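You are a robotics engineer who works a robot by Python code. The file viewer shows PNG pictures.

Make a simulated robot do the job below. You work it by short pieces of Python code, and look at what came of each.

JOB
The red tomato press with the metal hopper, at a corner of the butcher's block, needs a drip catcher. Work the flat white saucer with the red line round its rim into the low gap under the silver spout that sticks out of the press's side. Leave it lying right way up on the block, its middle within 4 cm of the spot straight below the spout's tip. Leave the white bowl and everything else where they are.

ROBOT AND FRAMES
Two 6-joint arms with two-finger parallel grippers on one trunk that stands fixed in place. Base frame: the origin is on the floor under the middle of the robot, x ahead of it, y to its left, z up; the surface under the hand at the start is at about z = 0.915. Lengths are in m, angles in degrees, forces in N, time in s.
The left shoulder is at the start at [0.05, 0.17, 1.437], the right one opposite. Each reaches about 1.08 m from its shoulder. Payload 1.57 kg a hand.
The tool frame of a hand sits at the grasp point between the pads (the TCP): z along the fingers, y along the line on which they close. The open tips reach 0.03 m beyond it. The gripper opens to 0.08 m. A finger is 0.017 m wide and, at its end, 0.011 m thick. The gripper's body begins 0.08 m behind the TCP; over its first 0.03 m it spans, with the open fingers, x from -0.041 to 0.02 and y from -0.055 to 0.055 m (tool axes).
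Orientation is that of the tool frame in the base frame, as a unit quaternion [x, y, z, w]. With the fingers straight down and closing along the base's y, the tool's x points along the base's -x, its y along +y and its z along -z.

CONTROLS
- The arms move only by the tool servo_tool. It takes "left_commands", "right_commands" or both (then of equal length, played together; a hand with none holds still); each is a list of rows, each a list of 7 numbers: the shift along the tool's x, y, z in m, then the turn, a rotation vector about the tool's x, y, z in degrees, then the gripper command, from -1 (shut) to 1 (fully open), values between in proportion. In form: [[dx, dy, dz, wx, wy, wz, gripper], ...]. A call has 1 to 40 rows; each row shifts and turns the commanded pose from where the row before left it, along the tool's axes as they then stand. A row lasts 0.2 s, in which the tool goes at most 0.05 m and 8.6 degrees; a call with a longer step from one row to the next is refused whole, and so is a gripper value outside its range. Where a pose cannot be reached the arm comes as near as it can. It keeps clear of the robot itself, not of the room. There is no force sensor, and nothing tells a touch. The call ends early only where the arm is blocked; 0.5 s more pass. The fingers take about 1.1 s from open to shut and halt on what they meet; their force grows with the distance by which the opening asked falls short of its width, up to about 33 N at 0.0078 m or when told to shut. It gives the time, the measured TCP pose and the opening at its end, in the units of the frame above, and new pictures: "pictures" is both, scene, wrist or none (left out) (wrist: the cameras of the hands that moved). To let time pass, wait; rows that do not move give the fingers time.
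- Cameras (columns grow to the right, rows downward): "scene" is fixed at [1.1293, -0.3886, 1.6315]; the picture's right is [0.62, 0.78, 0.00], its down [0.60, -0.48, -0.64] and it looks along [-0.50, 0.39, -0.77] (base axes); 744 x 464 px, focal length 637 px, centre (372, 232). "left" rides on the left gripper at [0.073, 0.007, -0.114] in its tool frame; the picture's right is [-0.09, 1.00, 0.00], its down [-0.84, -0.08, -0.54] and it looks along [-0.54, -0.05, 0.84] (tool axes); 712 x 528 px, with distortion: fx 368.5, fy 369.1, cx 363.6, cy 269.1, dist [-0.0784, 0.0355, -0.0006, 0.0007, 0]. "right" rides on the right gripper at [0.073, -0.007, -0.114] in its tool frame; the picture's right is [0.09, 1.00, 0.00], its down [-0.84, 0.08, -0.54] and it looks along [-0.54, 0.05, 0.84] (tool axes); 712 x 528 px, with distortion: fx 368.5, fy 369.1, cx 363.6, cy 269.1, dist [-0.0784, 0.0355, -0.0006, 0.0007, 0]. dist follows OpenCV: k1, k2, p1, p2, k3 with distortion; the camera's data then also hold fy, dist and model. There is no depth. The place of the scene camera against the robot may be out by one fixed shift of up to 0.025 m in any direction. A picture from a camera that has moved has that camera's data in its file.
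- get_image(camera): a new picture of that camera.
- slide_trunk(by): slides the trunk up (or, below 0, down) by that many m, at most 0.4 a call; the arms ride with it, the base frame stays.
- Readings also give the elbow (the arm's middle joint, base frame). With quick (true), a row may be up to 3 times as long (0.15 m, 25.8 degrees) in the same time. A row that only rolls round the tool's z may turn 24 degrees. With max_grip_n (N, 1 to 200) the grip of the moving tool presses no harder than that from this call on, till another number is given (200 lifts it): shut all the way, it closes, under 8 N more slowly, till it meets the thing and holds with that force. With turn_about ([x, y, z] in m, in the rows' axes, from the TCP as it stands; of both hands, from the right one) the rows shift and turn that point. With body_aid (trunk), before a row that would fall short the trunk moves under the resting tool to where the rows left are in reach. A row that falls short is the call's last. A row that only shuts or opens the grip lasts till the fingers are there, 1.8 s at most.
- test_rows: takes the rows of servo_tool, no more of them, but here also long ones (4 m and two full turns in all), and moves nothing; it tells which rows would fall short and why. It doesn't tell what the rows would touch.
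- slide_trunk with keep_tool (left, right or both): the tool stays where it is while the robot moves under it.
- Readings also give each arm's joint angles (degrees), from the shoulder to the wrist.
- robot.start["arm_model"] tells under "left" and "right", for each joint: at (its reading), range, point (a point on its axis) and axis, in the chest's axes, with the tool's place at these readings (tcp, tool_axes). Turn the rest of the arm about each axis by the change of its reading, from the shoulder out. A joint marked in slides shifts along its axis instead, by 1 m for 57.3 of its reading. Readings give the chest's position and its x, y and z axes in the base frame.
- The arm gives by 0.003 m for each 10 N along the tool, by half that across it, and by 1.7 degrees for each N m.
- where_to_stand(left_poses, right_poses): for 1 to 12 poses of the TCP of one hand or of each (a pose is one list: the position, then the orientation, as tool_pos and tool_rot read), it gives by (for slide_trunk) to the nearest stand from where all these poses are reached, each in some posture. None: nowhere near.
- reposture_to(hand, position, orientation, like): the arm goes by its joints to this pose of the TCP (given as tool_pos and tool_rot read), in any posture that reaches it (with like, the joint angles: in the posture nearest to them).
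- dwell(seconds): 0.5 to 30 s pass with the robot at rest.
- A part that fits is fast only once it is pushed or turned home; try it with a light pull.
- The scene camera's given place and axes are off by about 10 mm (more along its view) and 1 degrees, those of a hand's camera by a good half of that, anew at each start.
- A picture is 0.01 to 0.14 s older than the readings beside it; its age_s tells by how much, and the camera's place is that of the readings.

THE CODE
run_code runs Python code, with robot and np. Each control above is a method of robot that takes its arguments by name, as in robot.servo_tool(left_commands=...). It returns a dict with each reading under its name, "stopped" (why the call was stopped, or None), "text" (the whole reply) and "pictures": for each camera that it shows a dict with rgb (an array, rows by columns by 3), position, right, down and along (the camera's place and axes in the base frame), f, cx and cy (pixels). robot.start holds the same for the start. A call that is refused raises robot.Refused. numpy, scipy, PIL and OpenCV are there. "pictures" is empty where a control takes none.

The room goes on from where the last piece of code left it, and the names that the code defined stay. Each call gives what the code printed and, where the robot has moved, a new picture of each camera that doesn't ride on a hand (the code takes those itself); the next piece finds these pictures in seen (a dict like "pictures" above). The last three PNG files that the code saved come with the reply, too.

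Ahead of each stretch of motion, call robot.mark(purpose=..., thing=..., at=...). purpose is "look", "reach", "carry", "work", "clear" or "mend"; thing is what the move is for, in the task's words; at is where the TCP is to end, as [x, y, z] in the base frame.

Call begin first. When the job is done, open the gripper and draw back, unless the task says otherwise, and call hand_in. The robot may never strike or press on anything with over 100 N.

Request:
begin()

```text
The code runs in /workdir/runs/start0.
time_s: 0.0
left_tool_pos: [0.7931, 0.1707, 1.2149]
left_tool_rot: [0.0, 1.0, 0.0, -0.001]
left_width: 0.0799
left_joint angles: [0.0, 0.0, 8.9, 10.7, 0.0, -90.0, 0.0]
left_elbow: [0.6904, 0.1691, 1.4363]
right_tool_pos: [0.5721, -0.2638, 1.2169]
right_tool_rot: [0.0, 1.0, 0.0, 0.0]
right_width: 0.0802
right_joint angles: [10.2, 0.0, 3.9, 3.5, 0.0, -90.0, -10.2]
right_elbow: [0.4741, -0.2465, 1.4374]
trunk travel left (down, up): [-0.942, 0.028]
chest position: [0.001, -0.0004, 1.4365]
chest axes: [[1.0, 0.0002, -0.0006], [-0.0002, 1.0, 0.0001], [0.0006, -0.0001, 1.0]]
at 0 s; pictures: scene
```

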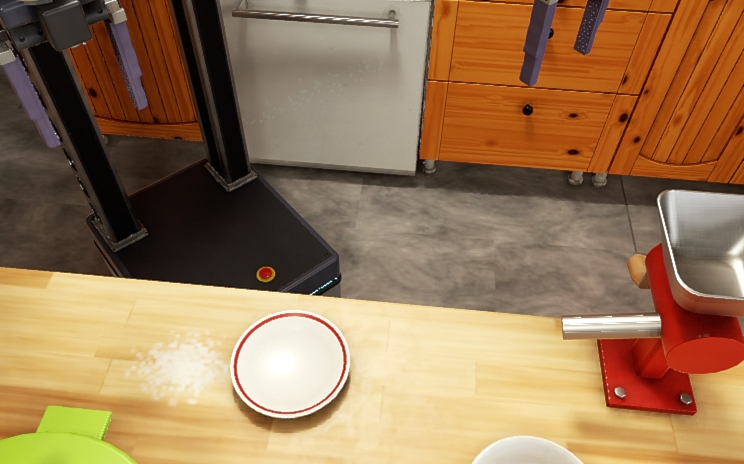

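```python
from PIL import Image
import json
print(robot.start.keys())
print(robot.start['arm_model'])
P={}
for c in ['scene','left','right']:
    r=robot.get_image(c)
    print(r.keys())
    p=r['pictures'][c]
    P[c]=p
    print(c,{k:v for k,v in p.items() if k!='rgb'})
    im=Image.fromarray(p['rgb']); 
    im=im.resize((im.width*2,im.height*2),Image.LANCZOS)
    im.save(f'{c}0.png')
```

```text
dict_keys(['stopped', 'text', 'time_s', 'left_tool_pos', 'left_tool_rot', 'left_width', 'left_joint angles', 'left_elbow', 'right_tool_pos', 'right_tool_rot', 'right_width', 'right_joint angles', 'right_elbow', 'trunk travel left (down, up)', 'chest position', 'chest axes', 'pictures', 'arm_model'])
{'left': {'at': [0.0, 0.0, 8.89, 10.74, 0.0, -90.0, 0.0], 'range': [[-107.0, 107.0], [0.0, 0.0], [0.0, 14.0], [0.0, 14.0], [-164.0, 164.0], [-115.0, 115.0], [-172.0, 172.0]], 'point': [[0.0492, 0.1702, -0.1093], [0.0491, 0.1702, 0.0007], [0.4842, 0.1702, 0.001], [0.6916, 0.1702, 0.0011], [0.6916, 0.1702, 0.0011], [0.7916, 0.1702, 0.0012], [0.7917, 0.1702, -0.0638]], 'axis': [[-0.0006, 0.0001, 1.0], [0.0, 0.0, 0.0], [1.0, 0.0, 0.0006], [1.0, 0.0, 0.0006], [-1.0, 0.0, -0.0006], [0.0, -1.0, 0.0001], [-0.0006, 0.0001, 1.0]], 'slides': [False, False, True, True, False, False, False], 'tcp': [0.7918, 0.1702, -0.2188], 'tool_axes': [[-1.0, 0.0, -0.0006], [0.0, 1.0, -0.0001], [0.0006, -0.0001, -1.0]]}, 'right': {'at': [10.16, 0.0, 3.9, 3.49, 0.0, -90.0, -10.18], 'range': [[-107.0, 107.0], [0.0, 0.0], [0.0, 14.0], [0.0, 14.0], [-164.0, 164.0], [-115.0, 115.0], [-172.0, 172.0]], 'point': [[0.0492, -0.1698, -0.1093], [0.0491, -0.1698, 0.0007], [0.3917, -0.2312, 0.001], [0.4713, -0.2455, 0.001], [0.4713, -0.2455, 0.001], [0.5697, -0.2632, 0.0011], [0.5697, -0.2632, -0.0639]], 'axis': [[0.0006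, -0.0001, -1.0], [0.0, 0.0, 0.0], [0.9843, -0.1765, 0.0007], [0.9843, -0.1765, 0.0007], [0.9843, -0.1765, 0.0007], [-0.1765, -0.9843, 0.0001], [0.0006, -0.0002, -1.0]], 'slides': [False, False, True, True, False, False, False], 'tcp': [0.5698, -0.2632, -0.2189], 'tool_axes': [[-1.0, -0.0002, -0.0006], [-0.0002, 1.0, -0.0002], [0.0006, -0.0002, -1.0]]}}
Traceback (most recent call last):
  File "code1", line 8, in <module>
    r=robot.get_image(c)
TypeError: Robot.__getattr__.<locals>.call() takes 0 positional arguments but 1 was given
at 0 s; pictures: none, as the robot has not moved
```

```python
P={}
for c in ['scene','left','right']:
    r=robot.get_image(camera=c)
    p=r['pictures'][c]
    P[c]=p
    print(c,{k:v for k,v in p.items() if k!='rgb'})
    im=Image.fromarray(p['rgb']); 
    im=im.resize((im.width*2,im.height*2),Image.LANCZOS)
    im.save(f'{c}0.png')
```

```text
scene {'position': array([ 1.1293, -0.3886,  1.6315]), 'right': array([0.6204, 0.7843, 0.    ]), 'down': array([ 0.6049, -0.4785, -0.6365]), 'along': array([-0.4992,  0.3949, -0.7713]), 'f': 637.4, 'cx': 372.0, 'cy': 232.0, 'age_s': 0.092}
left {'position': array([0.7198, 0.178 , 1.3292]), 'right': array([ 9.150e-02,  9.958e-01, -8.000e-04]), 'down': array([ 0.8376, -0.0765,  0.541 ]), 'along': array([ 0.5386, -0.0502, -0.8411]), 'f': 368.5, 'cx': 363.6, 'cy': 269.1, 'fy': 369.1, 'dist': array([-0.0784,  0.0355, -0.0006,  0.0007,  0.    ]), 'model': 'radial', 'age_s': 0.084}
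right {'position': array([ 0.4983, -0.269 ,  1.3286]), 'right': array([-9.090e-02,  9.958e-01,  3.000e-04]), 'down': array([0.8374, 0.0763, 0.5413]), 'along': array([ 0.5391,  0.0495, -0.8407]), 'f': 368.5, 'cx': 363.6, 'cy': 269.1, 'fy': 369.1, 'dist': array([-0.0784,  0.0355, -0.0006,  0.0007,  0.    ]), 'model': 'radial', 'age_s': 0.095}
at 0 s; pictures: scene0.png, left0.png, right0.png
```

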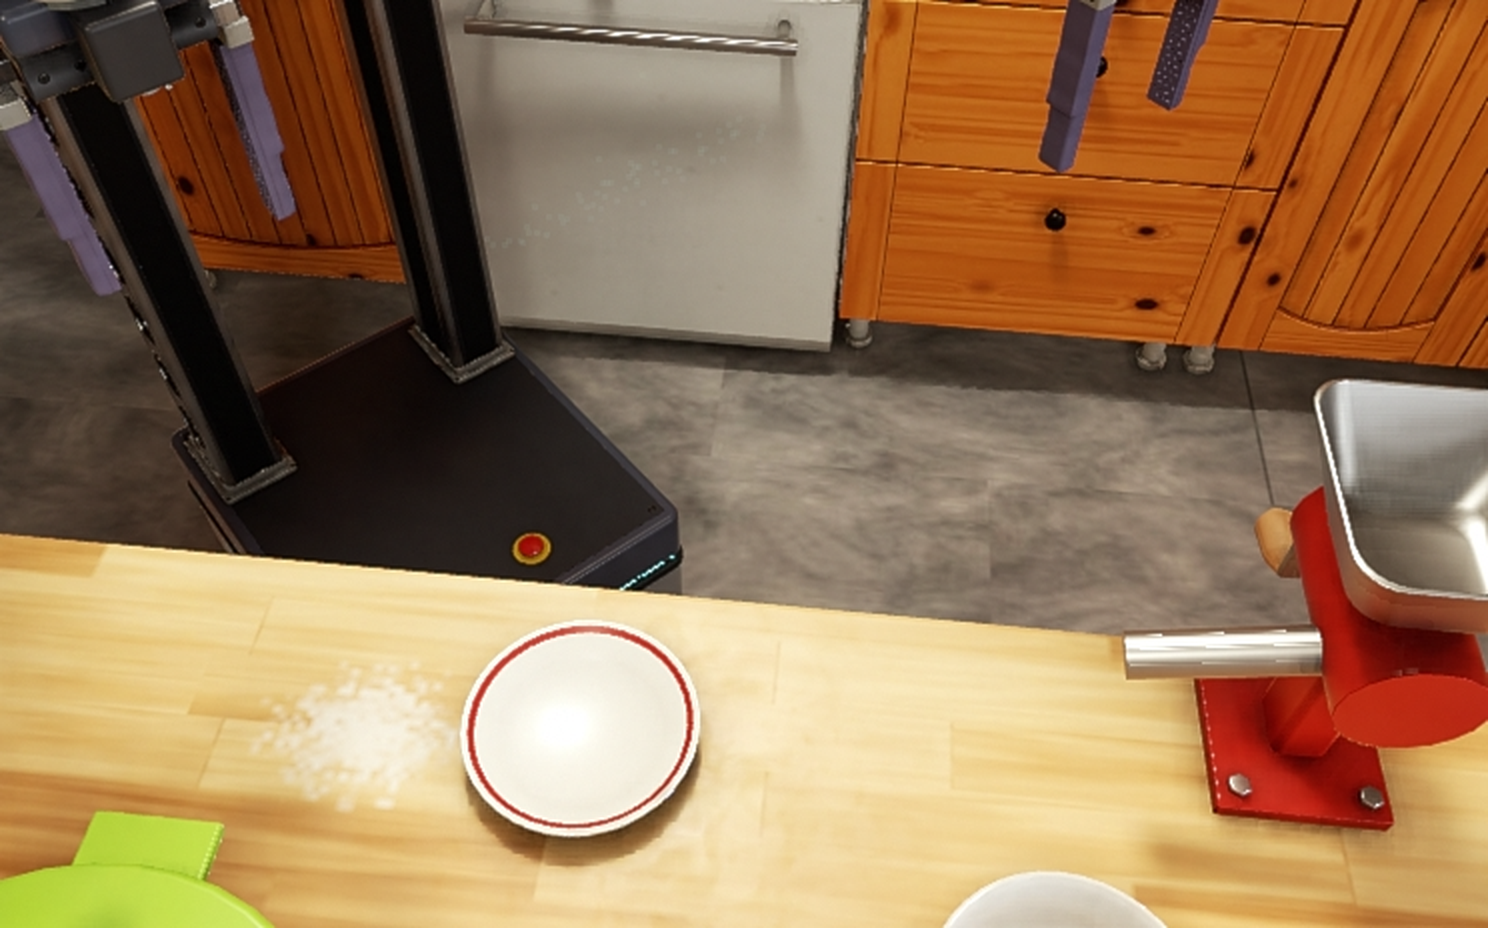

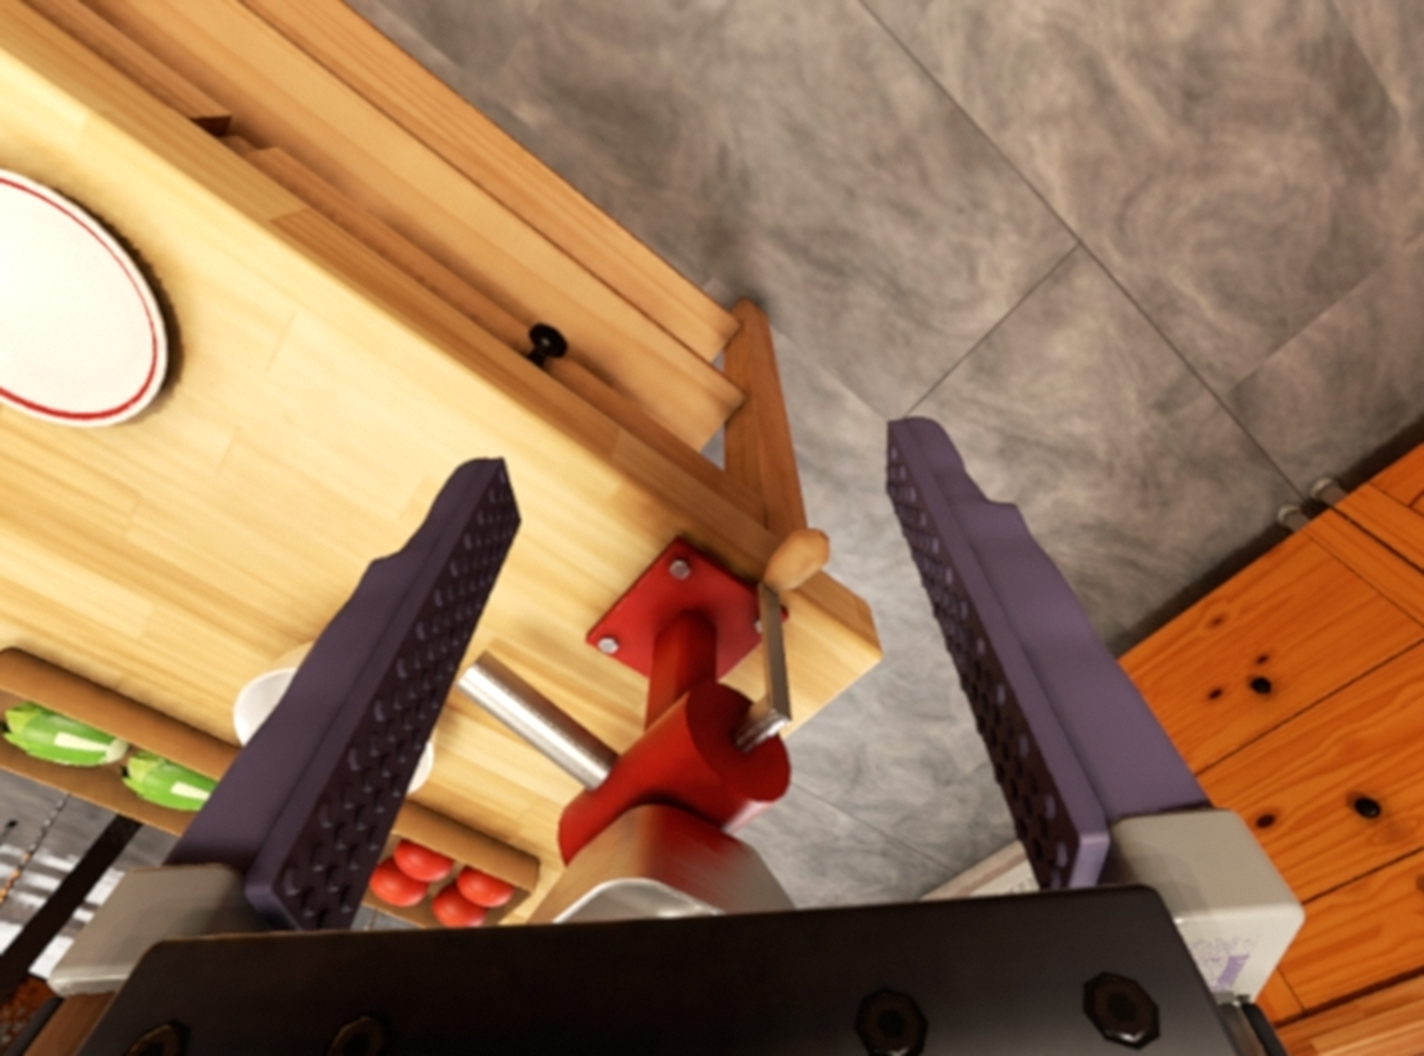

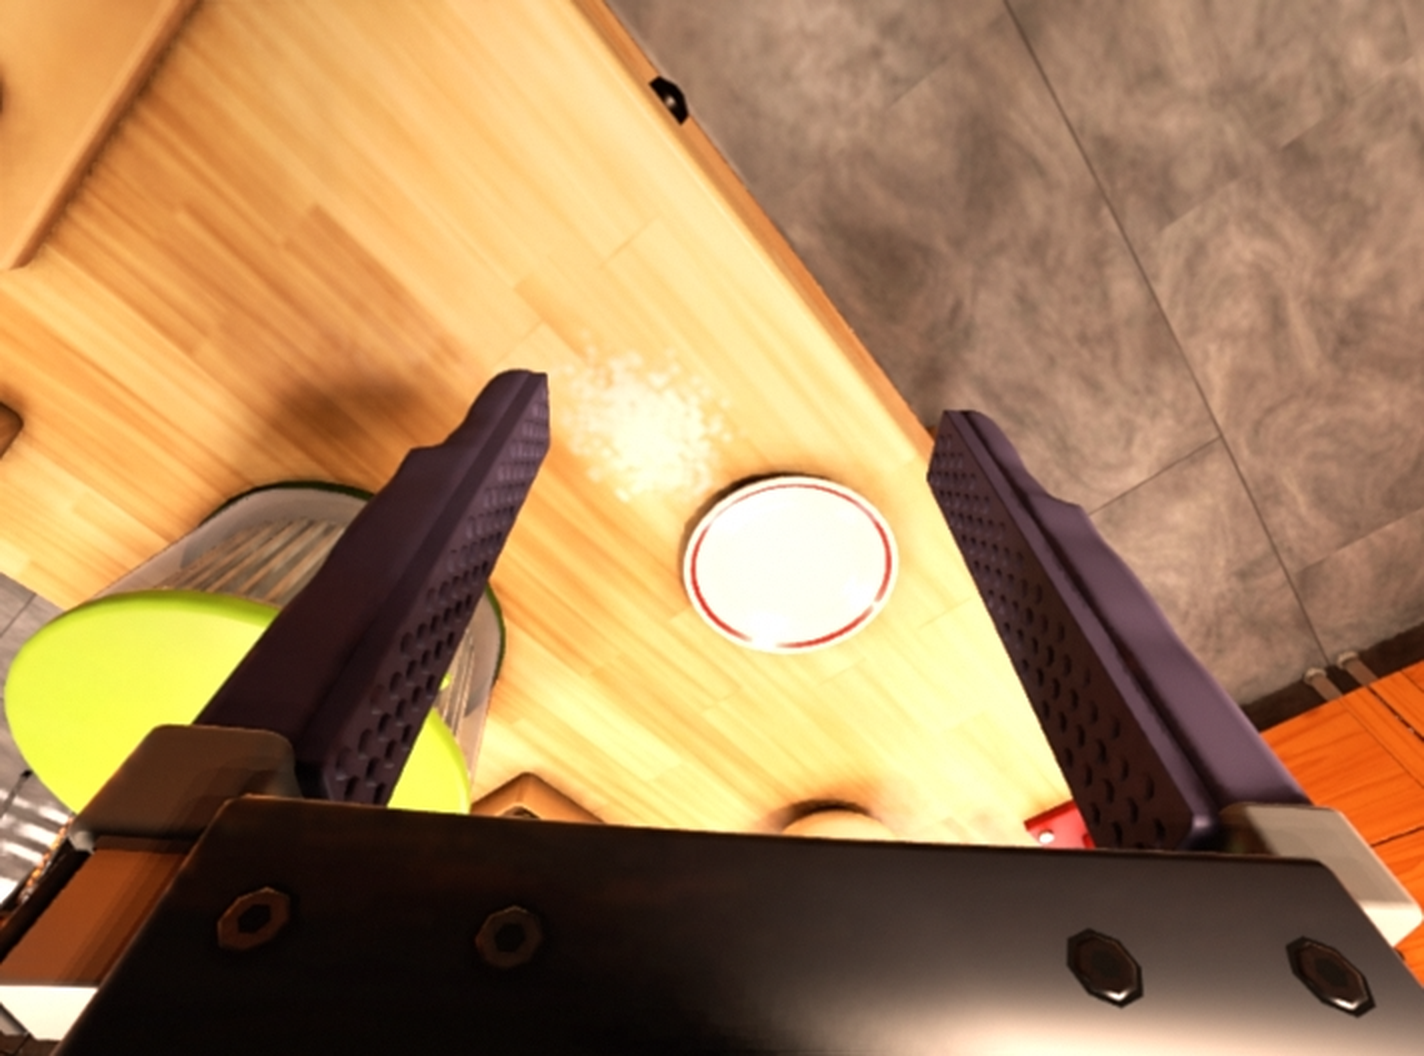

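```python
import cv2
from scipy.spatial.transform import Rotation as R
from scipy.optimize import least_squares
def KD(p):
    K=np.array([[p['f'],0,p['cx']],[0,p.get('fy',p['f']),p['cy']],[0,0,1.]])
    return K,np.array(p.get('dist',np.zeros(5)),float)
def Rm(p):
    M=np.array([p['right'],p['down'],p['along']],float)
    U,S,Vt=np.linalg.svd(M); return U@Vt
def ray(p,uv):
    K,D=KD(p)
    n=cv2.undistortPoints(np.array(uv,float).reshape(-1,1,2),K,D).reshape(-1,2)
    d=np.c_[n,np.ones(len(n))]@Rm(p)
    return d/np.linalg.norm(d,axis=1)[:,None]
def onz(p,uv,z):
    d=ray(p,uv); o=np.array(p['position'])
    return o+d*((z-o[2])/d[:,2])[:,None]
def proj(p,X):
    K,D=KD(p)
    Xc=(np.array(X,float).reshape(-1,3)-p['position'])@Rm(p).T
    return cv2.projectPoints(Xc,np.zeros(3),np.zeros(3),K,D)[0].reshape(-1,2)
def tri(obs):
    A=np.zeros((3,3));b=np.zeros(3)
    for p,uv in obs:
        d=ray(p,uv)[0];M=np.eye(3)-np.outer(d,d);A+=M;b+=M@p['position']
    X=np.linalg.solve(A,b)
    return X,[np.round(proj(p,X)[0]-uv,1) for p,uv in obs]
def crop(p,box,s,name):
    im=Image.fromarray(p['rgb']).crop(box)
    im.resize((im.width*s,im.height*s),Image.BICUBIC).save(name)
crop(P['scene'],(540,170,744,464),5,'a.png')
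crop(P['left'],(200,240,460,480),5,'b.png')
crop(P['scene'],(210,290,380,440),7,'c.png')
```

```text
at 0 s; pictures: a.png, b.png, c.png
```

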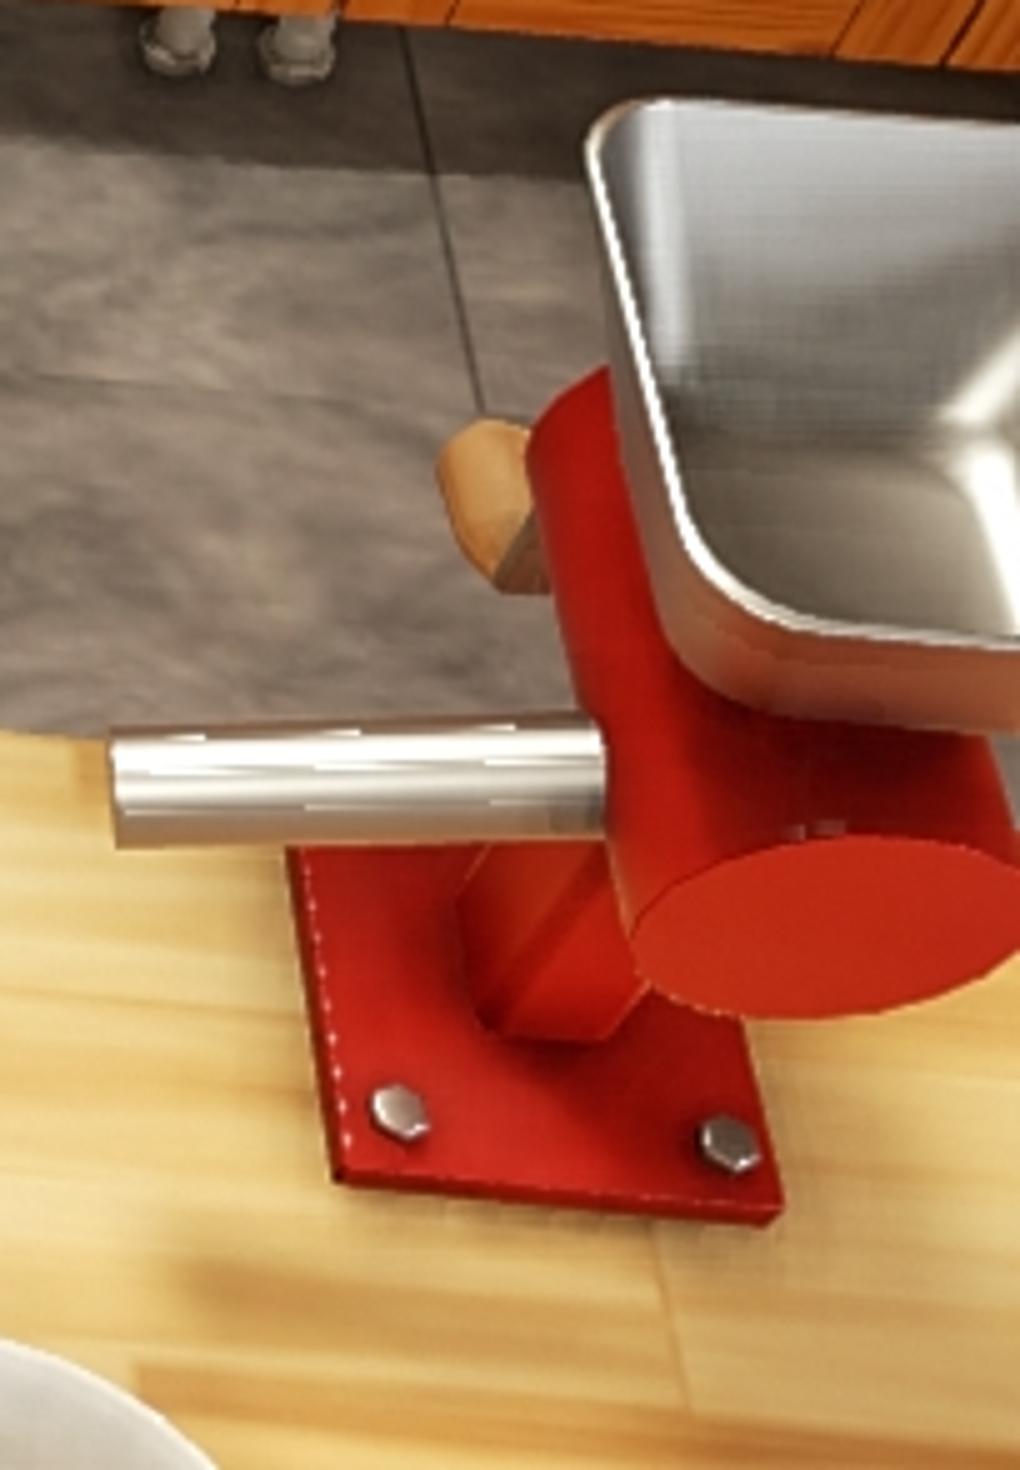

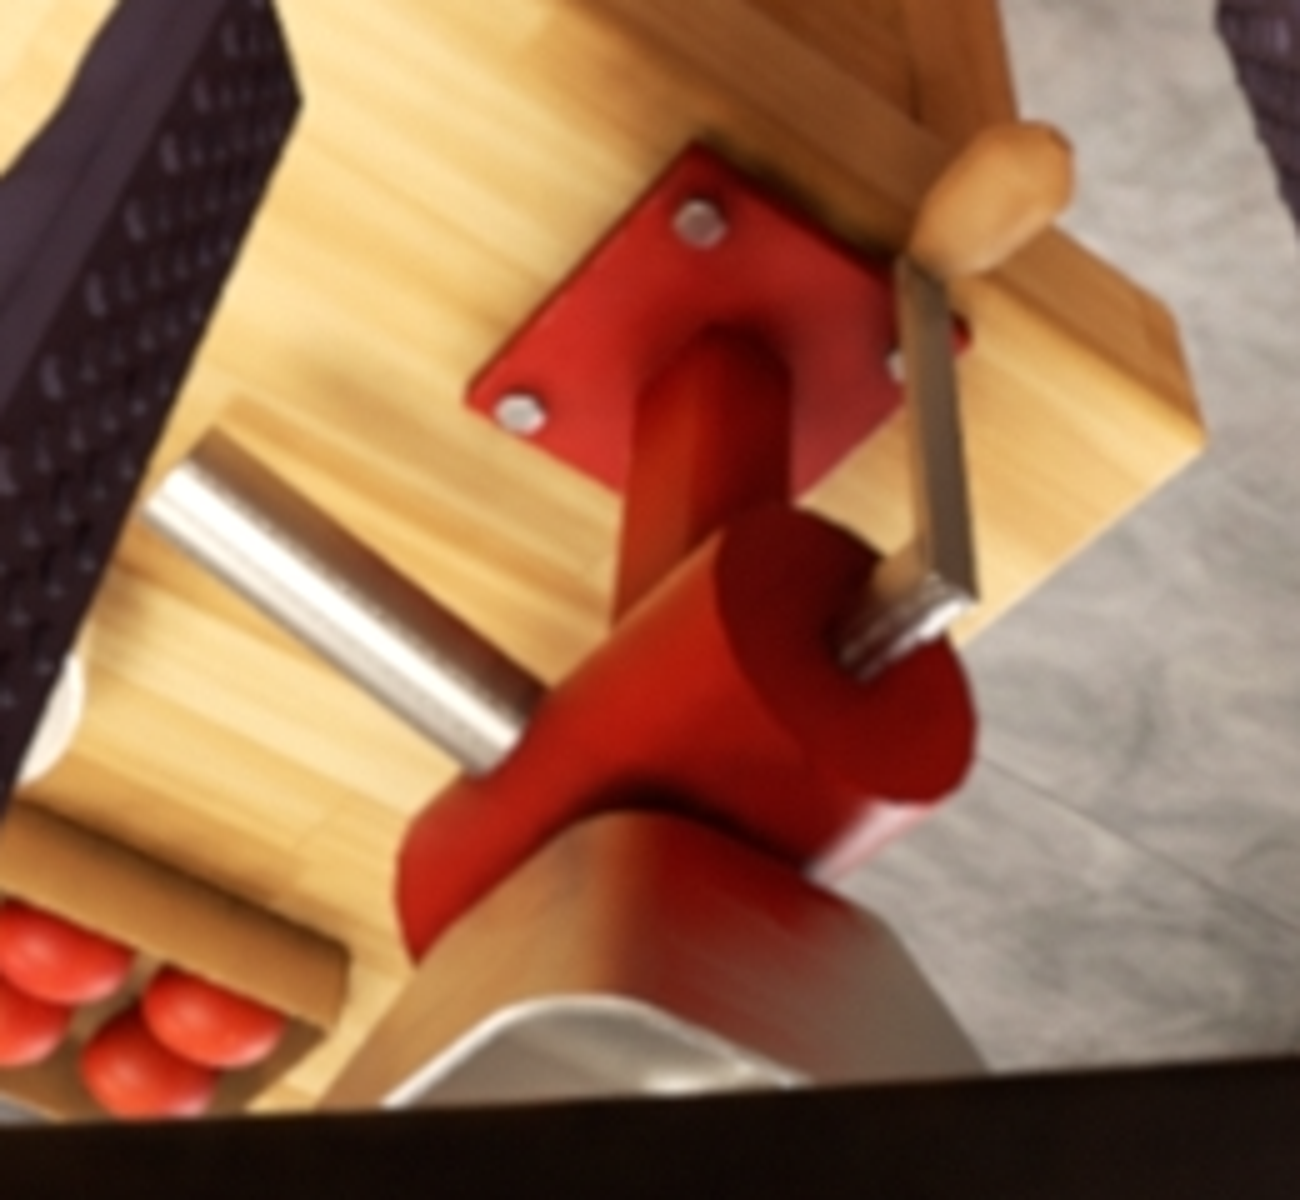

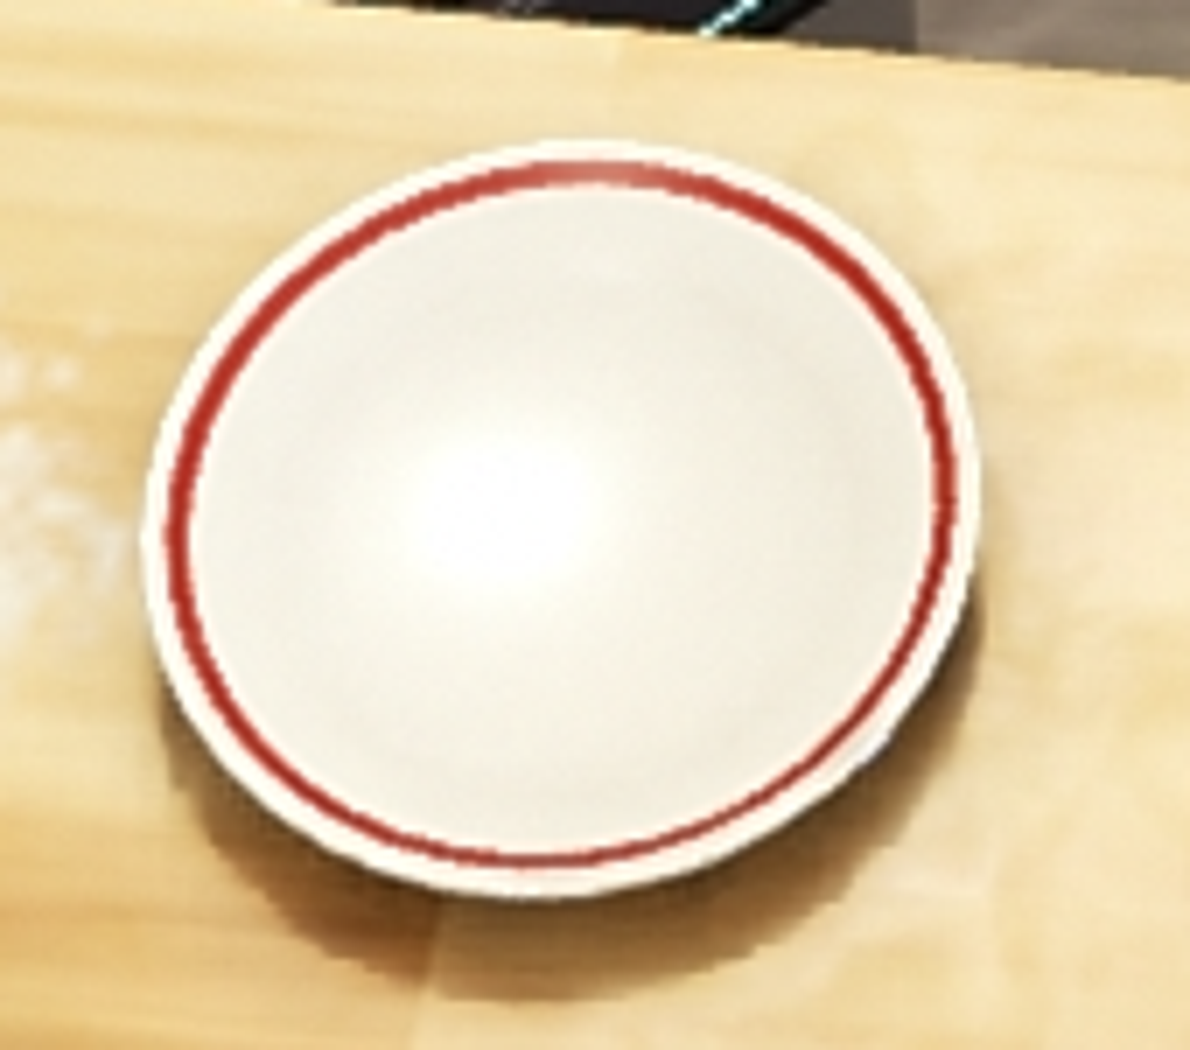

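```python
def redpts(p,box):
    a=p['rgb'].astype(float)
    m=(a[...,0]-a[...,1]>60)&(a[...,1]<140)&(abs(a[...,1]-a[...,2])<35)
    x0,y0,x1,y1=box
    mm=np.zeros_like(m);mm[y0:y1,x0:x1]=m[y0:y1,x0:x1]
    v,u=np.nonzero(mm);return np.c_[u,v].astype(float)
rp={'scene':redpts(P['scene'],(225,305,355,420)),'left':redpts(P['left'],(0,80,90,215)),'right':redpts(P['right'],(340,235,452,330))}
def circfit(X):
    f=lambda q:np.hypot(X[:,0]-q[0],X[:,1]-q[1])-q[2]
    s=least_squares(f,[*X[:,:2].mean(0),.07],loss='soft_l1',f_scale=.002);return s.x,np.std(f(s.x))
for z in [.915,.925,.935,.945]:
  for c in rp:
    print(z,c,len(rp[c]),*circfit(onz(P[c],rp[c],z)))
S=lambda x,y:(540+x/5-.5,170+y/5-.5)
L=lambda x,y:(200+x/5-.5,240+y/5-.5)
print('bolt',tri([(P['scene'],S(400,1110)),(P['left'],L(521,414)),(P['right'],(1047/2-.5,837/2-.5))]))
print('bolt',tri([(P['scene'],S(400,1110)),(P['left'],L(521,414))]))
print('corner',tri([(P['scene'],S(340,1170)),(P['left'],L(467,402))]))
print('tip',tri([(P['scene'],S(112,790)),(P['left'],L(180,470))]))
print('root',tri([(P['scene'],S(606,778)),(P['left'],L(520,730))]))
print('knob',tri([(P['scene'],S(490,450)),(P['left'],L(1040,160))]))
print('plate L',onz(P['left'],[L(467,402),L(697,143),L(972,340)],.923))
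print('plate S',onz(P['scene'],[S(340,1170),S(783,1205),S(295,850)],.923))
print('edge S',onz(P['scene'],[(0,267),(310,295),(560,317)],.915))
print('edge L',onz(P['left'],[(0,22),(150,125),(300,235),L(1205,440)],.915))
print('edge R',onz(P['right'],[(287,0),(400,143),(460,222)],.915))
print('bowl S',onz(P['scene'],[(473,463),(522,436),(583,463)],.97))
print('bowl L',onz(P['left'],[(117,355),(140,335),(216,378)],.97))
```

```text
0.915 scene 895 [ 0.76539148 -0.23144696  0.06825334] 0.0011551080946636337
0.915 left 312 [ 0.78973807 -0.23447066  0.06817684] 0.001032974841713338
0.915 right 280 [ 0.7857282  -0.19932746  0.06695955] 0.0008880979935416013
0.925 scene 895 [ 0.77047024 -0.23364052  0.06730071] 0.0011389837602374011
0.925 left 312 [ 0.78804918 -0.22451331  0.06653111] 0.0010080309291738657
0.925 right 280 [ 0.7787788  -0.20101203  0.06534059] 0.0008666255747594568
0.935 scene 895 [ 0.775549   -0.23583408  0.06634808] 0.0011228595176134204
0.935 left 312 [ 0.7863603  -0.21455591  0.06488538] 0.0009830873972896822
0.935 right 280 [ 0.77182939 -0.20269661  0.06372162] 0.000845153158480514
0.945 scene 895 [ 0.78062776 -0.23802763  0.06539546] 0.0011067353674064334
0.945 left 312 [ 0.78467144 -0.20459847  0.06323964] 0.0009581442397199686
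0.945 right 280 [ 0.76487998 -0.20438118  0.06210267] 0.0008236807446576302
bolt (array([1.04921525, 0.06097134, 0.92877095]), [array([ 6.7, -5.3]), array([-0.8, -5. ]), array([-5. ,  0.9])])
bolt (array([1.05269868, 0.05611709, 0.92771175]), [array([ 6.3, -0.4]), array([-3.6, -3.3])])
corner (array([1.05318926, 0.03827439, 0.91934347]), [array([ 7. , -0.3]), array([-4. , -3.7])])
tip (array([0.97812532, 0.00604621, 1.02707231]), [array([ 7.2, -0.1]), array([-5.3, -4.5])])
root (array([1.04464686, 0.075231  , 1.04932442]), [array([ 5.5, -1. ]), array([-3.4, -3.4])])
knob (array([0.95386789, 0.20240138, 0.96661076]), [array([ 5.6, -1.3]), array([-4.5, -4.1])])
plate L [[1.05746653 0.04397246 0.923     ]
 [0.9754426  0.12170518 0.923     ]
 [1.04765931 0.19033229 0.923     ]]
plate S [[1.04870376 0.02927536 0.923     ]
 [1.11860071 0.10362317 0.923     ]
 [0.98680069 0.08948323 0.923     ]]
edge S [[ 0.39340337 -0.46779692  0.915     ]
 [ 0.7000537  -0.15557291  0.915     ]
 [ 0.93217956  0.0820602   0.915     ]]
edge L [[ 0.67315718 -0.16906361  0.915     ]
 [ 0.7771014  -0.06296324  0.915     ]
 [ 0.92673711  0.07781295  0.915     ]
 [ 1.09882666  0.25834274  0.915     ]]
edge R [[ 0.47410204 -0.34278102  0.915     ]
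 [ 0.59550101 -0.21974019  0.915     ]
 [ 0.68356959 -0.13190133  0.915     ]]
bowl S [[ 1.00936252 -0.16033326  0.97      ]
 [ 1.02101933 -0.09936277  0.97      ]
 [ 1.08004881 -0.070974    0.97      ]]
bowl L [[ 1.06232636 -0.20555984  0.97      ]
 [ 1.02785462 -0.15460277  0.97      ]
 [ 1.11885941 -0.07623736  0.97      ]]
at 0 s; pictures: none, as the robot has not moved
```

```python
h=lambda L_:[(x/2-.5,y/2-.5) for x,y in L_]
X=onz(P['right'],h([(200,522),(240,492),(300,481),(370,492),(495,595),(506,635),(498,678)]),.92);print(X,circfit(X))
for z in [1.0,1.05,1.1,1.15]:
    X=onz(P['right'],h([(6,680),(30,630),(90,598),(170,590),(270,605),(440,715),(468,780),(30,765)]),z)
    Y=onz(P['scene'],h([(0,880),(70,866),(130,866),(200,878),(270,925)]),z)
    print(z,circfit(X),circfit(Y),onz(P['scene'],h([(95,812),(222,822)]),z).round(3).tolist())
def toolR(yaw,tilt):
    return R.from_euler('z',yaw,degrees=True)*R.from_euler('y',-tilt,degrees=True)*R.from_quat([0,1,0,0])
print(toolR(46,15).as_matrix())
q=toolR(46,15).as_quat()
print(robot.where_to_stand(right_poses=[[0.712,-0.275,0.952,*q],[0.945,-0.03,0.952,*q]])['text'])
```

```text
[[ 0.77901265 -0.59971703  0.92      ]
 [ 0.75293677 -0.5654221   0.92      ]
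 [ 0.74115115 -0.52305158  0.92      ]
 [ 0.74534125 -0.47817554  0.92      ]
 [ 0.82125906 -0.40319494  0.92      ]
 [ 0.85724949 -0.39821623  0.92      ]
 [ 0.90082599 -0.40770783  0.92      ]] (array([ 0.85528429, -0.51322098,  0.11503967]), np.float64(0.00026483588557204847))
1.0 (array([ 0.92823593, -0.5616861 ,  0.15561461]), np.float64(0.0020437358137785)) (array([ 0.84287961, -0.57819962,  0.15029145]), np.float64(0.0006016848961085438)) [[0.694, -0.479, 1.0], [0.741, -0.429, 1.0]]
1.05 (array([ 0.86271365, -0.51723614,  0.13186886]), np.float64(0.0017202603161709023)) (array([ 0.8655406 , -0.56316102,  0.13836497]), np.float64(0.0005539743341443369)) [[0.729, -0.472, 1.05], [0.771, -0.426, 1.05]]
1.1 (array([ 0.79722761, -0.47275136,  0.10815256]), np.float64(0.0014040859845083802)) (array([ 0.88820575, -0.54812891,  0.12644508]), np.float64(0.0005062898096656198)) [[0.763, -0.465, 1.1], [0.802, -0.423, 1.1]]
1.15 (array([ 0.73178209, -0.42823141,  0.08446476]), np.float64(0.0010933561791017616)) (array([ 0.91087486, -0.53310296,  0.11453147]), np.float64(0.0004586259065284277)) [[0.798, -0.458, 1.15], [0.833, -0.419, 1.15]]
[[-6.70988460e-01 -7.19339800e-01  1.79790816e-01]
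 [-6.94828891e-01  6.94658370e-01  1.86178840e-01]
 [-2.58819045e-01  1.38777878e-17 -9.65925826e-01]]
by: None
at 0 s; pictures: scene
```

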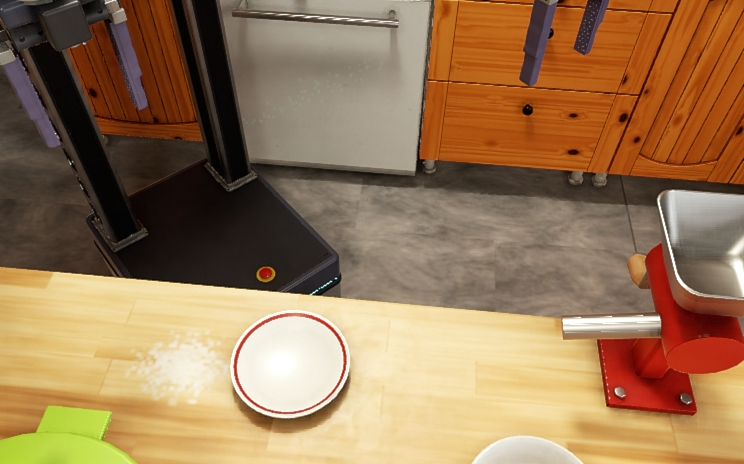

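```python
for tilt in [0,15,25]:
    q=toolR(46,tilt).as_quat()
    for pos in [[0.712,-0.275,0.952],[0.85,-0.13,0.952],[0.92,-0.055,0.952],[0.945,-0.03,0.952]]:
        print(tilt,pos,robot.where_to_stand(right_poses=[[*pos,*q]])['text'])
def rows_from(p0,R0,poses,g=1):
    rows=[]
    p,Rc=np.array(p0,float),R0
    for pn,Rn in poses:
        rows.append([*Rc.inv().apply(np.array(pn)-p),*(Rc.inv()*Rn).as_rotvec(degrees=True),g])
        p,Rc=np.array(pn,float),Rn
    return [[float(x) for x in r] for r in rows]
p0=np.array(robot.start['right_tool_pos']);R0=R.from_quat(robot.start['right_tool_rot'])
def lin(p0,p1,y0,y1,t0,t1,n,ease=True):
    out=[]
    for i in range(1,n+1):
        s=i/n
        if ease: s=0.5*s+0.5*(3*s*s-2*s**3)
        t=t0+(t1-t0)*s
        p=p0+(np.array(p1)-p0)*s
        p[2]=p0[2]+0.22*(np.cos(np.radians(t0))-np.cos(np.radians(t)))
        out.append((p,toolR(y0+(y1-y0)*s,t)))
    return out
a=lin(p0,[0.712,-0.275,0],0,46,0,15,8)
b=lin(a[-1][0],[0.945,-0.03,0],46,46,15,15,12)
print(robot.test_rows(right_commands=rows_from(p0,R0,a+b))['text'])
```

```text
0 [0.712, -0.275, 0.952] by: None
0 [0.85, -0.13, 0.952] by: None
0 [0.92, -0.055, 0.952] by: None
0 [0.945, -0.03, 0.952] by: None
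15 [0.712, -0.275, 0.952] by: None
15 [0.85, -0.13, 0.952] by: None
15 [0.92, -0.055, 0.952] by: None
15 [0.945, -0.03, 0.952] by: None
25 [0.712, -0.275, 0.952] by: None
25 [0.85, -0.13, 0.952] by: None
25 [0.92, -0.055, 0.952] by: None
25 [0.945, -0.03, 0.952] by: None
every row is in reach
at 0 s; pictures: scene
```

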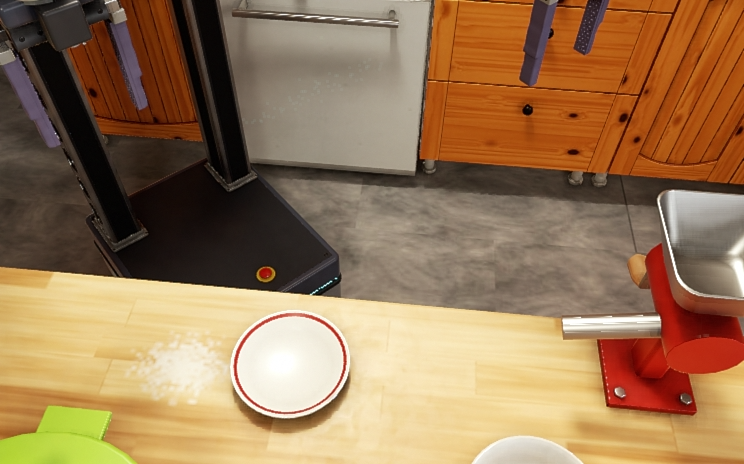

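```python
q=toolR(46,15).as_quat()
for z in [1.224,1.2,1.17,1.12,1.1,1.05,1.02,1.0,.974,.96,.95,.94,.924]:
    print(z,robot.where_to_stand(right_poses=[[0.712,-0.275,z,*q]])['text'])
for dz in [.01,.03,.06,.1,.27]:
    print(dz,robot.test_rows(right_commands=[[0,0,dz,0,0,0,1]])['text'])
    print(dz,robot.test_rows(right_commands=[[0,0,dz,0,0,0,1]],left_commands=[[0,0,dz,0,0,0,1]])['text'])
```

```text
1.224 by: 0.0
1.2 by: None
1.17 by: None
1.12 by: None
1.1 by: None
1.05 by: None
1.02 by: None
1.0 by: None
0.974 by: None
0.96 by: None
0.95 by: None
0.94 by: None
0.924 by: -0.3
0.01 right hand would fall short: row 1 (row 1: the arm can't take that pose from this posture; short by 0.01 m and 0.0 degrees; no clear posture reaches the last pose from here; with body_aid the robot looks for a place from which the rows are in reach)
0.01 left hand would fall short: row 1 (row 1: the arm can't take that pose from this posture; short by 0.01 m and 0.0 degrees; no clear posture reaches the last pose from here; with body_aid the robot looks for a place from which the rows are in reach)
right hand would fall short: row 1 (row 1: the arm can't take that pose from this posture; short by 0.01 m and 0.0 degrees; no clear posture reaches the last pose from here; with body_aid the robot looks for a place from which the rows are in reach)
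0.03 right hand would fall short: row 1 (row 1: the arm can't take that pose from this posture; short by 0.03 m and 0.0 degrees; no clear posture reaches the last pose from here; with body_aid the robot looks for a place from which the rows are in reach)
0.03 left hand would fall short: row 1 (row 1: the arm can't take that pose from this posture; short by 0.03 m and 0.0 degrees; no clear posture reaches the last pose from here; with body_aid the robot looks for a place from which the rows are in reach)
right hand would fall short: row 1 (row 1: the arm can't take that pose from this posture; short by 0.03 m and 0.0 degrees; no clear posture reaches the last pose from here; with body_aid the robot looks for a place from which the rows are in reach)
0.06 right hand would fall short: row 1 (row 1: the arm can't take that pose from this posture; short by 0.06 m and 0.0 degrees; no clear posture reaches the last pose from here; with body_aid the robot looks for a place from which the rows are in reach)
0.06 left hand would fall short: row 1 (row 1: the arm can't take that pose from this posture; short by 0.06 m and 0.0 degrees; no clear posture reaches the last pose from here; with body_aid the robot looks for a place from which the rows are in reach)
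right hand would fall short: row 1 (row 1: the arm can't take that pose from this posture; short by 0.06 m and 0.0 degrees; no clear posture reaches the last pose from here; with body_aid the robot looks for a place from which the rows are in reach)
0.1 right hand would fall short: row 1 (row 1: the arm can't take that pose from this posture; short by 0.099 m and 0.0 degrees; the last pose is in reach with the trunk moved by -0.1 m; with body_aid the robot looks for a place from which the rows are in reach)
0.1 left hand would fall short: row 1 (row 1: the arm can't take that pose from this posture; short by 0.099 m and 0.0 degrees; the last pose is in reach with the trunk moved by -0.1 m; with body_aid the robot looks for a place from which the rows are in reach)
right hand would fall short: row 1 (row 1: the arm can't take that pose from this posture; short by 0.099 m and 0.0 degrees; the last pose is in reach with the trunk moved by -0.1 m; with body_aid the robot looks for a place from which the rows are in reach)
0.27 right hand would fall short: row 1 (row 1: the arm can't take that pose from this posture; short by 0.269 m and 0.0 degrees; no clear posture reaches the last pose from here; with body_aid the robot looks for a place from which the rows are in reach)
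0.27 left hand would fall short: row 1 (row 1: the arm can't take that pose from this posture; short by 0.269 m and 0.0 degrees; no clear posture reaches the last pose from here; with body_aid the robot looks for a place from which the rows are in reach)
right hand would fall short: row 1 (row 1: the arm can't take that pose from this posture; short by 0.269 m and 0.0 degrees; no clear posture reaches the last pose from here; with body_aid the robot looks for a place from which the rows are in reach)
at 0 s; pictures: scene
```

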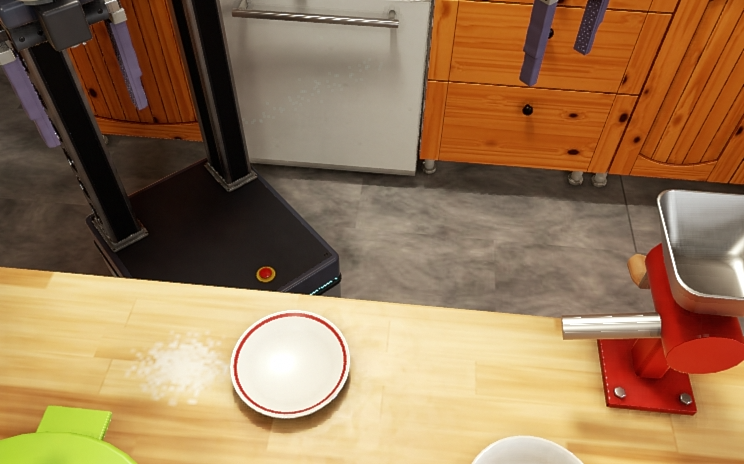

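```python
robot.mark(purpose="reach",thing="the flat white saucer with the red line",at=[0.712,-0.275,0.952])
a=lin(p0,[0.712,-0.275,0],0,46,0,15,8)
r=robot.servo_tool(right_commands=rows_from(p0,R0,a),pictures='both')
print(r['text'])
log=[('right',P['right'],robot.start)]
r1=robot.get_image(camera='right');P['r1']=r1['pictures']['right'];st1=r
def save(p,name,s=2):
    im=Image.fromarray(p['rgb']);im.resize((im.width*s,im.height*s),Image.LANCZOS).save(name)
save(P['r1'],'r1.png')
```

```text
time_s: 2.1
left_tool_pos: [0.7928, 0.1699, 1.2159]
left_tool_rot: [0.0, 1.0, 0.0, -0.001]
left_width: 0.0799
left_joint angles: [0.0, 0.0, 8.9, 10.7, 0.0, -90.0, 0.0]
left_elbow: [0.6904, 0.1691, 1.4363]
right_tool_pos: [0.7107, -0.276, 1.224]
right_tool_rot: [-0.386, 0.913, 0.05, 0.122]
right_width: 0.0802
right_joint angles: [13.3, 0.0, 7.0, 6.6, 13.1, -82.2, -60.0]
right_elbow: [0.5736, -0.2922, 1.4371]
right joints allow a turn about the tool's z of: [230.0, -110.0]
trunk travel left (down, up): [-0.942, 0.028]
chest position: [0.0013, -0.0005, 1.4365]
chest axes: [[1.0, 0.0, -0.0008], [0.0, 1.0, 0.0002], [0.0008, -0.0002, 1.0]]
at 2 s; pictures: scene, r1.png
```

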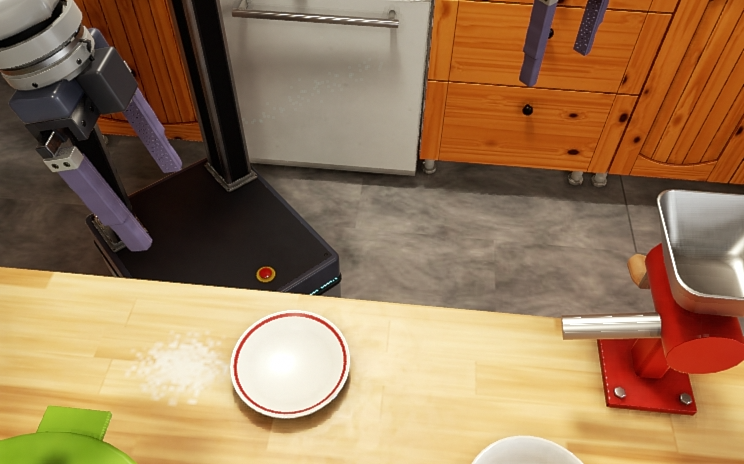

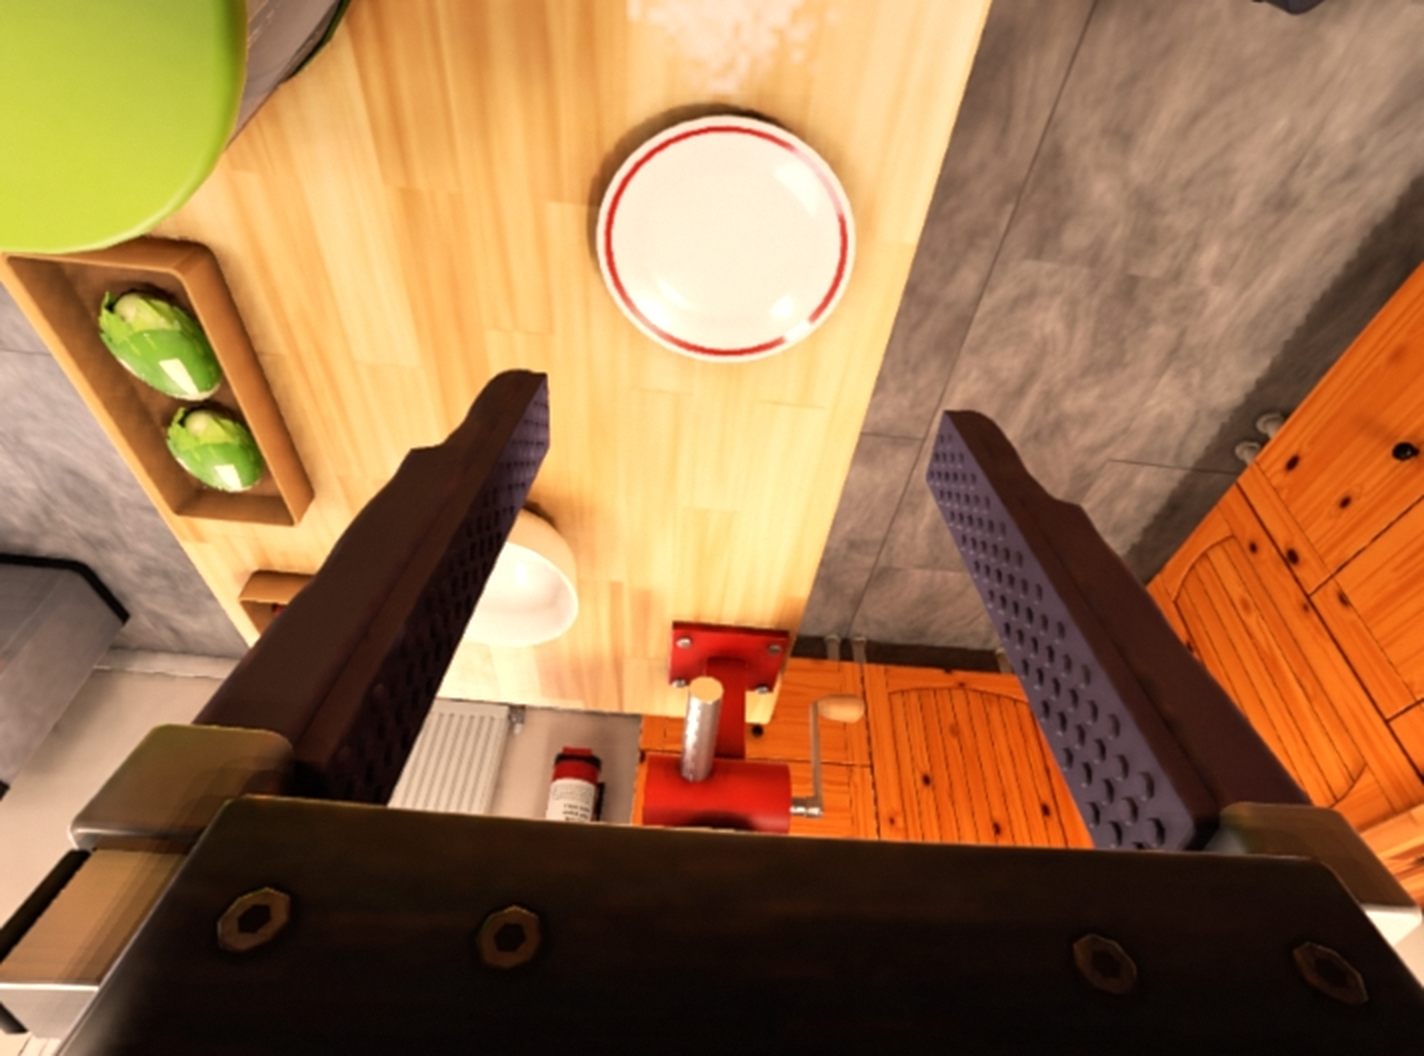

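```python
P['s1']=robot.get_image(camera='scene')['pictures']['scene']
crop(P['r1'],(310,290,450,430),8,'a.png')
crop(P['s1'],(80,130,200,260),8,'b.png')
crop(P['r1'],(230,160,520,270),5,'c.png')
print({k:v for k,v in P['r1'].items() if k!='rgb'})
rp['r1']=redpts(P['r1'],(298,58,428,182))
for z in [.925,.935,.945]:
    print(z,circfit(onz(P['r1'],rp['r1'],z)),circfit(onz(P['right'],rp['right'],z)))
tips=np.array([[sx*.0085,sy*.04,.03] for sy in(-1,1) for sx in (1,-1)])
Rt=R.from_quat(st1['right_tool_rot']);W=Rt.apply(tips)+st1['right_tool_pos']
print(proj(P['r1'],W),proj(P['s1'],W))
```

```text
{'position': array([ 0.6457, -0.3504,  1.3128]), 'right': array([-0.7761,  0.6301, -0.0262]), 'down': array([0.4073, 0.5326, 0.7419]), 'along': array([ 0.4815,  0.5651, -0.67  ]), 'f': 368.5, 'cx': 363.6, 'cy': 269.1, 'fy': 369.1, 'dist': array([-0.0784,  0.0355, -0.0006,  0.0007,  0.    ]), 'model': 'radial', 'age_s': 0.089}
0.925 (array([ 0.77670591, -0.20729133,  0.06502334]), np.float64(0.001005821632135548)) (array([ 0.7787788 , -0.20101203,  0.06534059]), np.float64(0.0008666255747594568))
0.935 (array([ 0.77332779, -0.21098167,  0.06334654]), np.float64(0.0009798848757284007)) (array([ 0.77182939, -0.20269661,  0.06372162]), np.float64(0.000845153158480514))
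0.945 (array([ 0.76994967, -0.21467201,  0.06166974]), np.float64(0.000953948129680044)) (array([ 0.76487998, -0.20438118,  0.06210267]), np.float64(0.0008236807446576302))
[[266.29840887 205.60565345]
 [268.1100826  241.62305971]
 [456.37971484 221.6704624 ]
 [447.87135507 256.0014465 ]] [[174.09990822 235.13340124]
 [191.04186476 233.3998183 ]
 [198.80909868 171.63165316]
 [214.52614383 169.57736097]]
at 2 s; pictures: a.png, b.png, c.png
```

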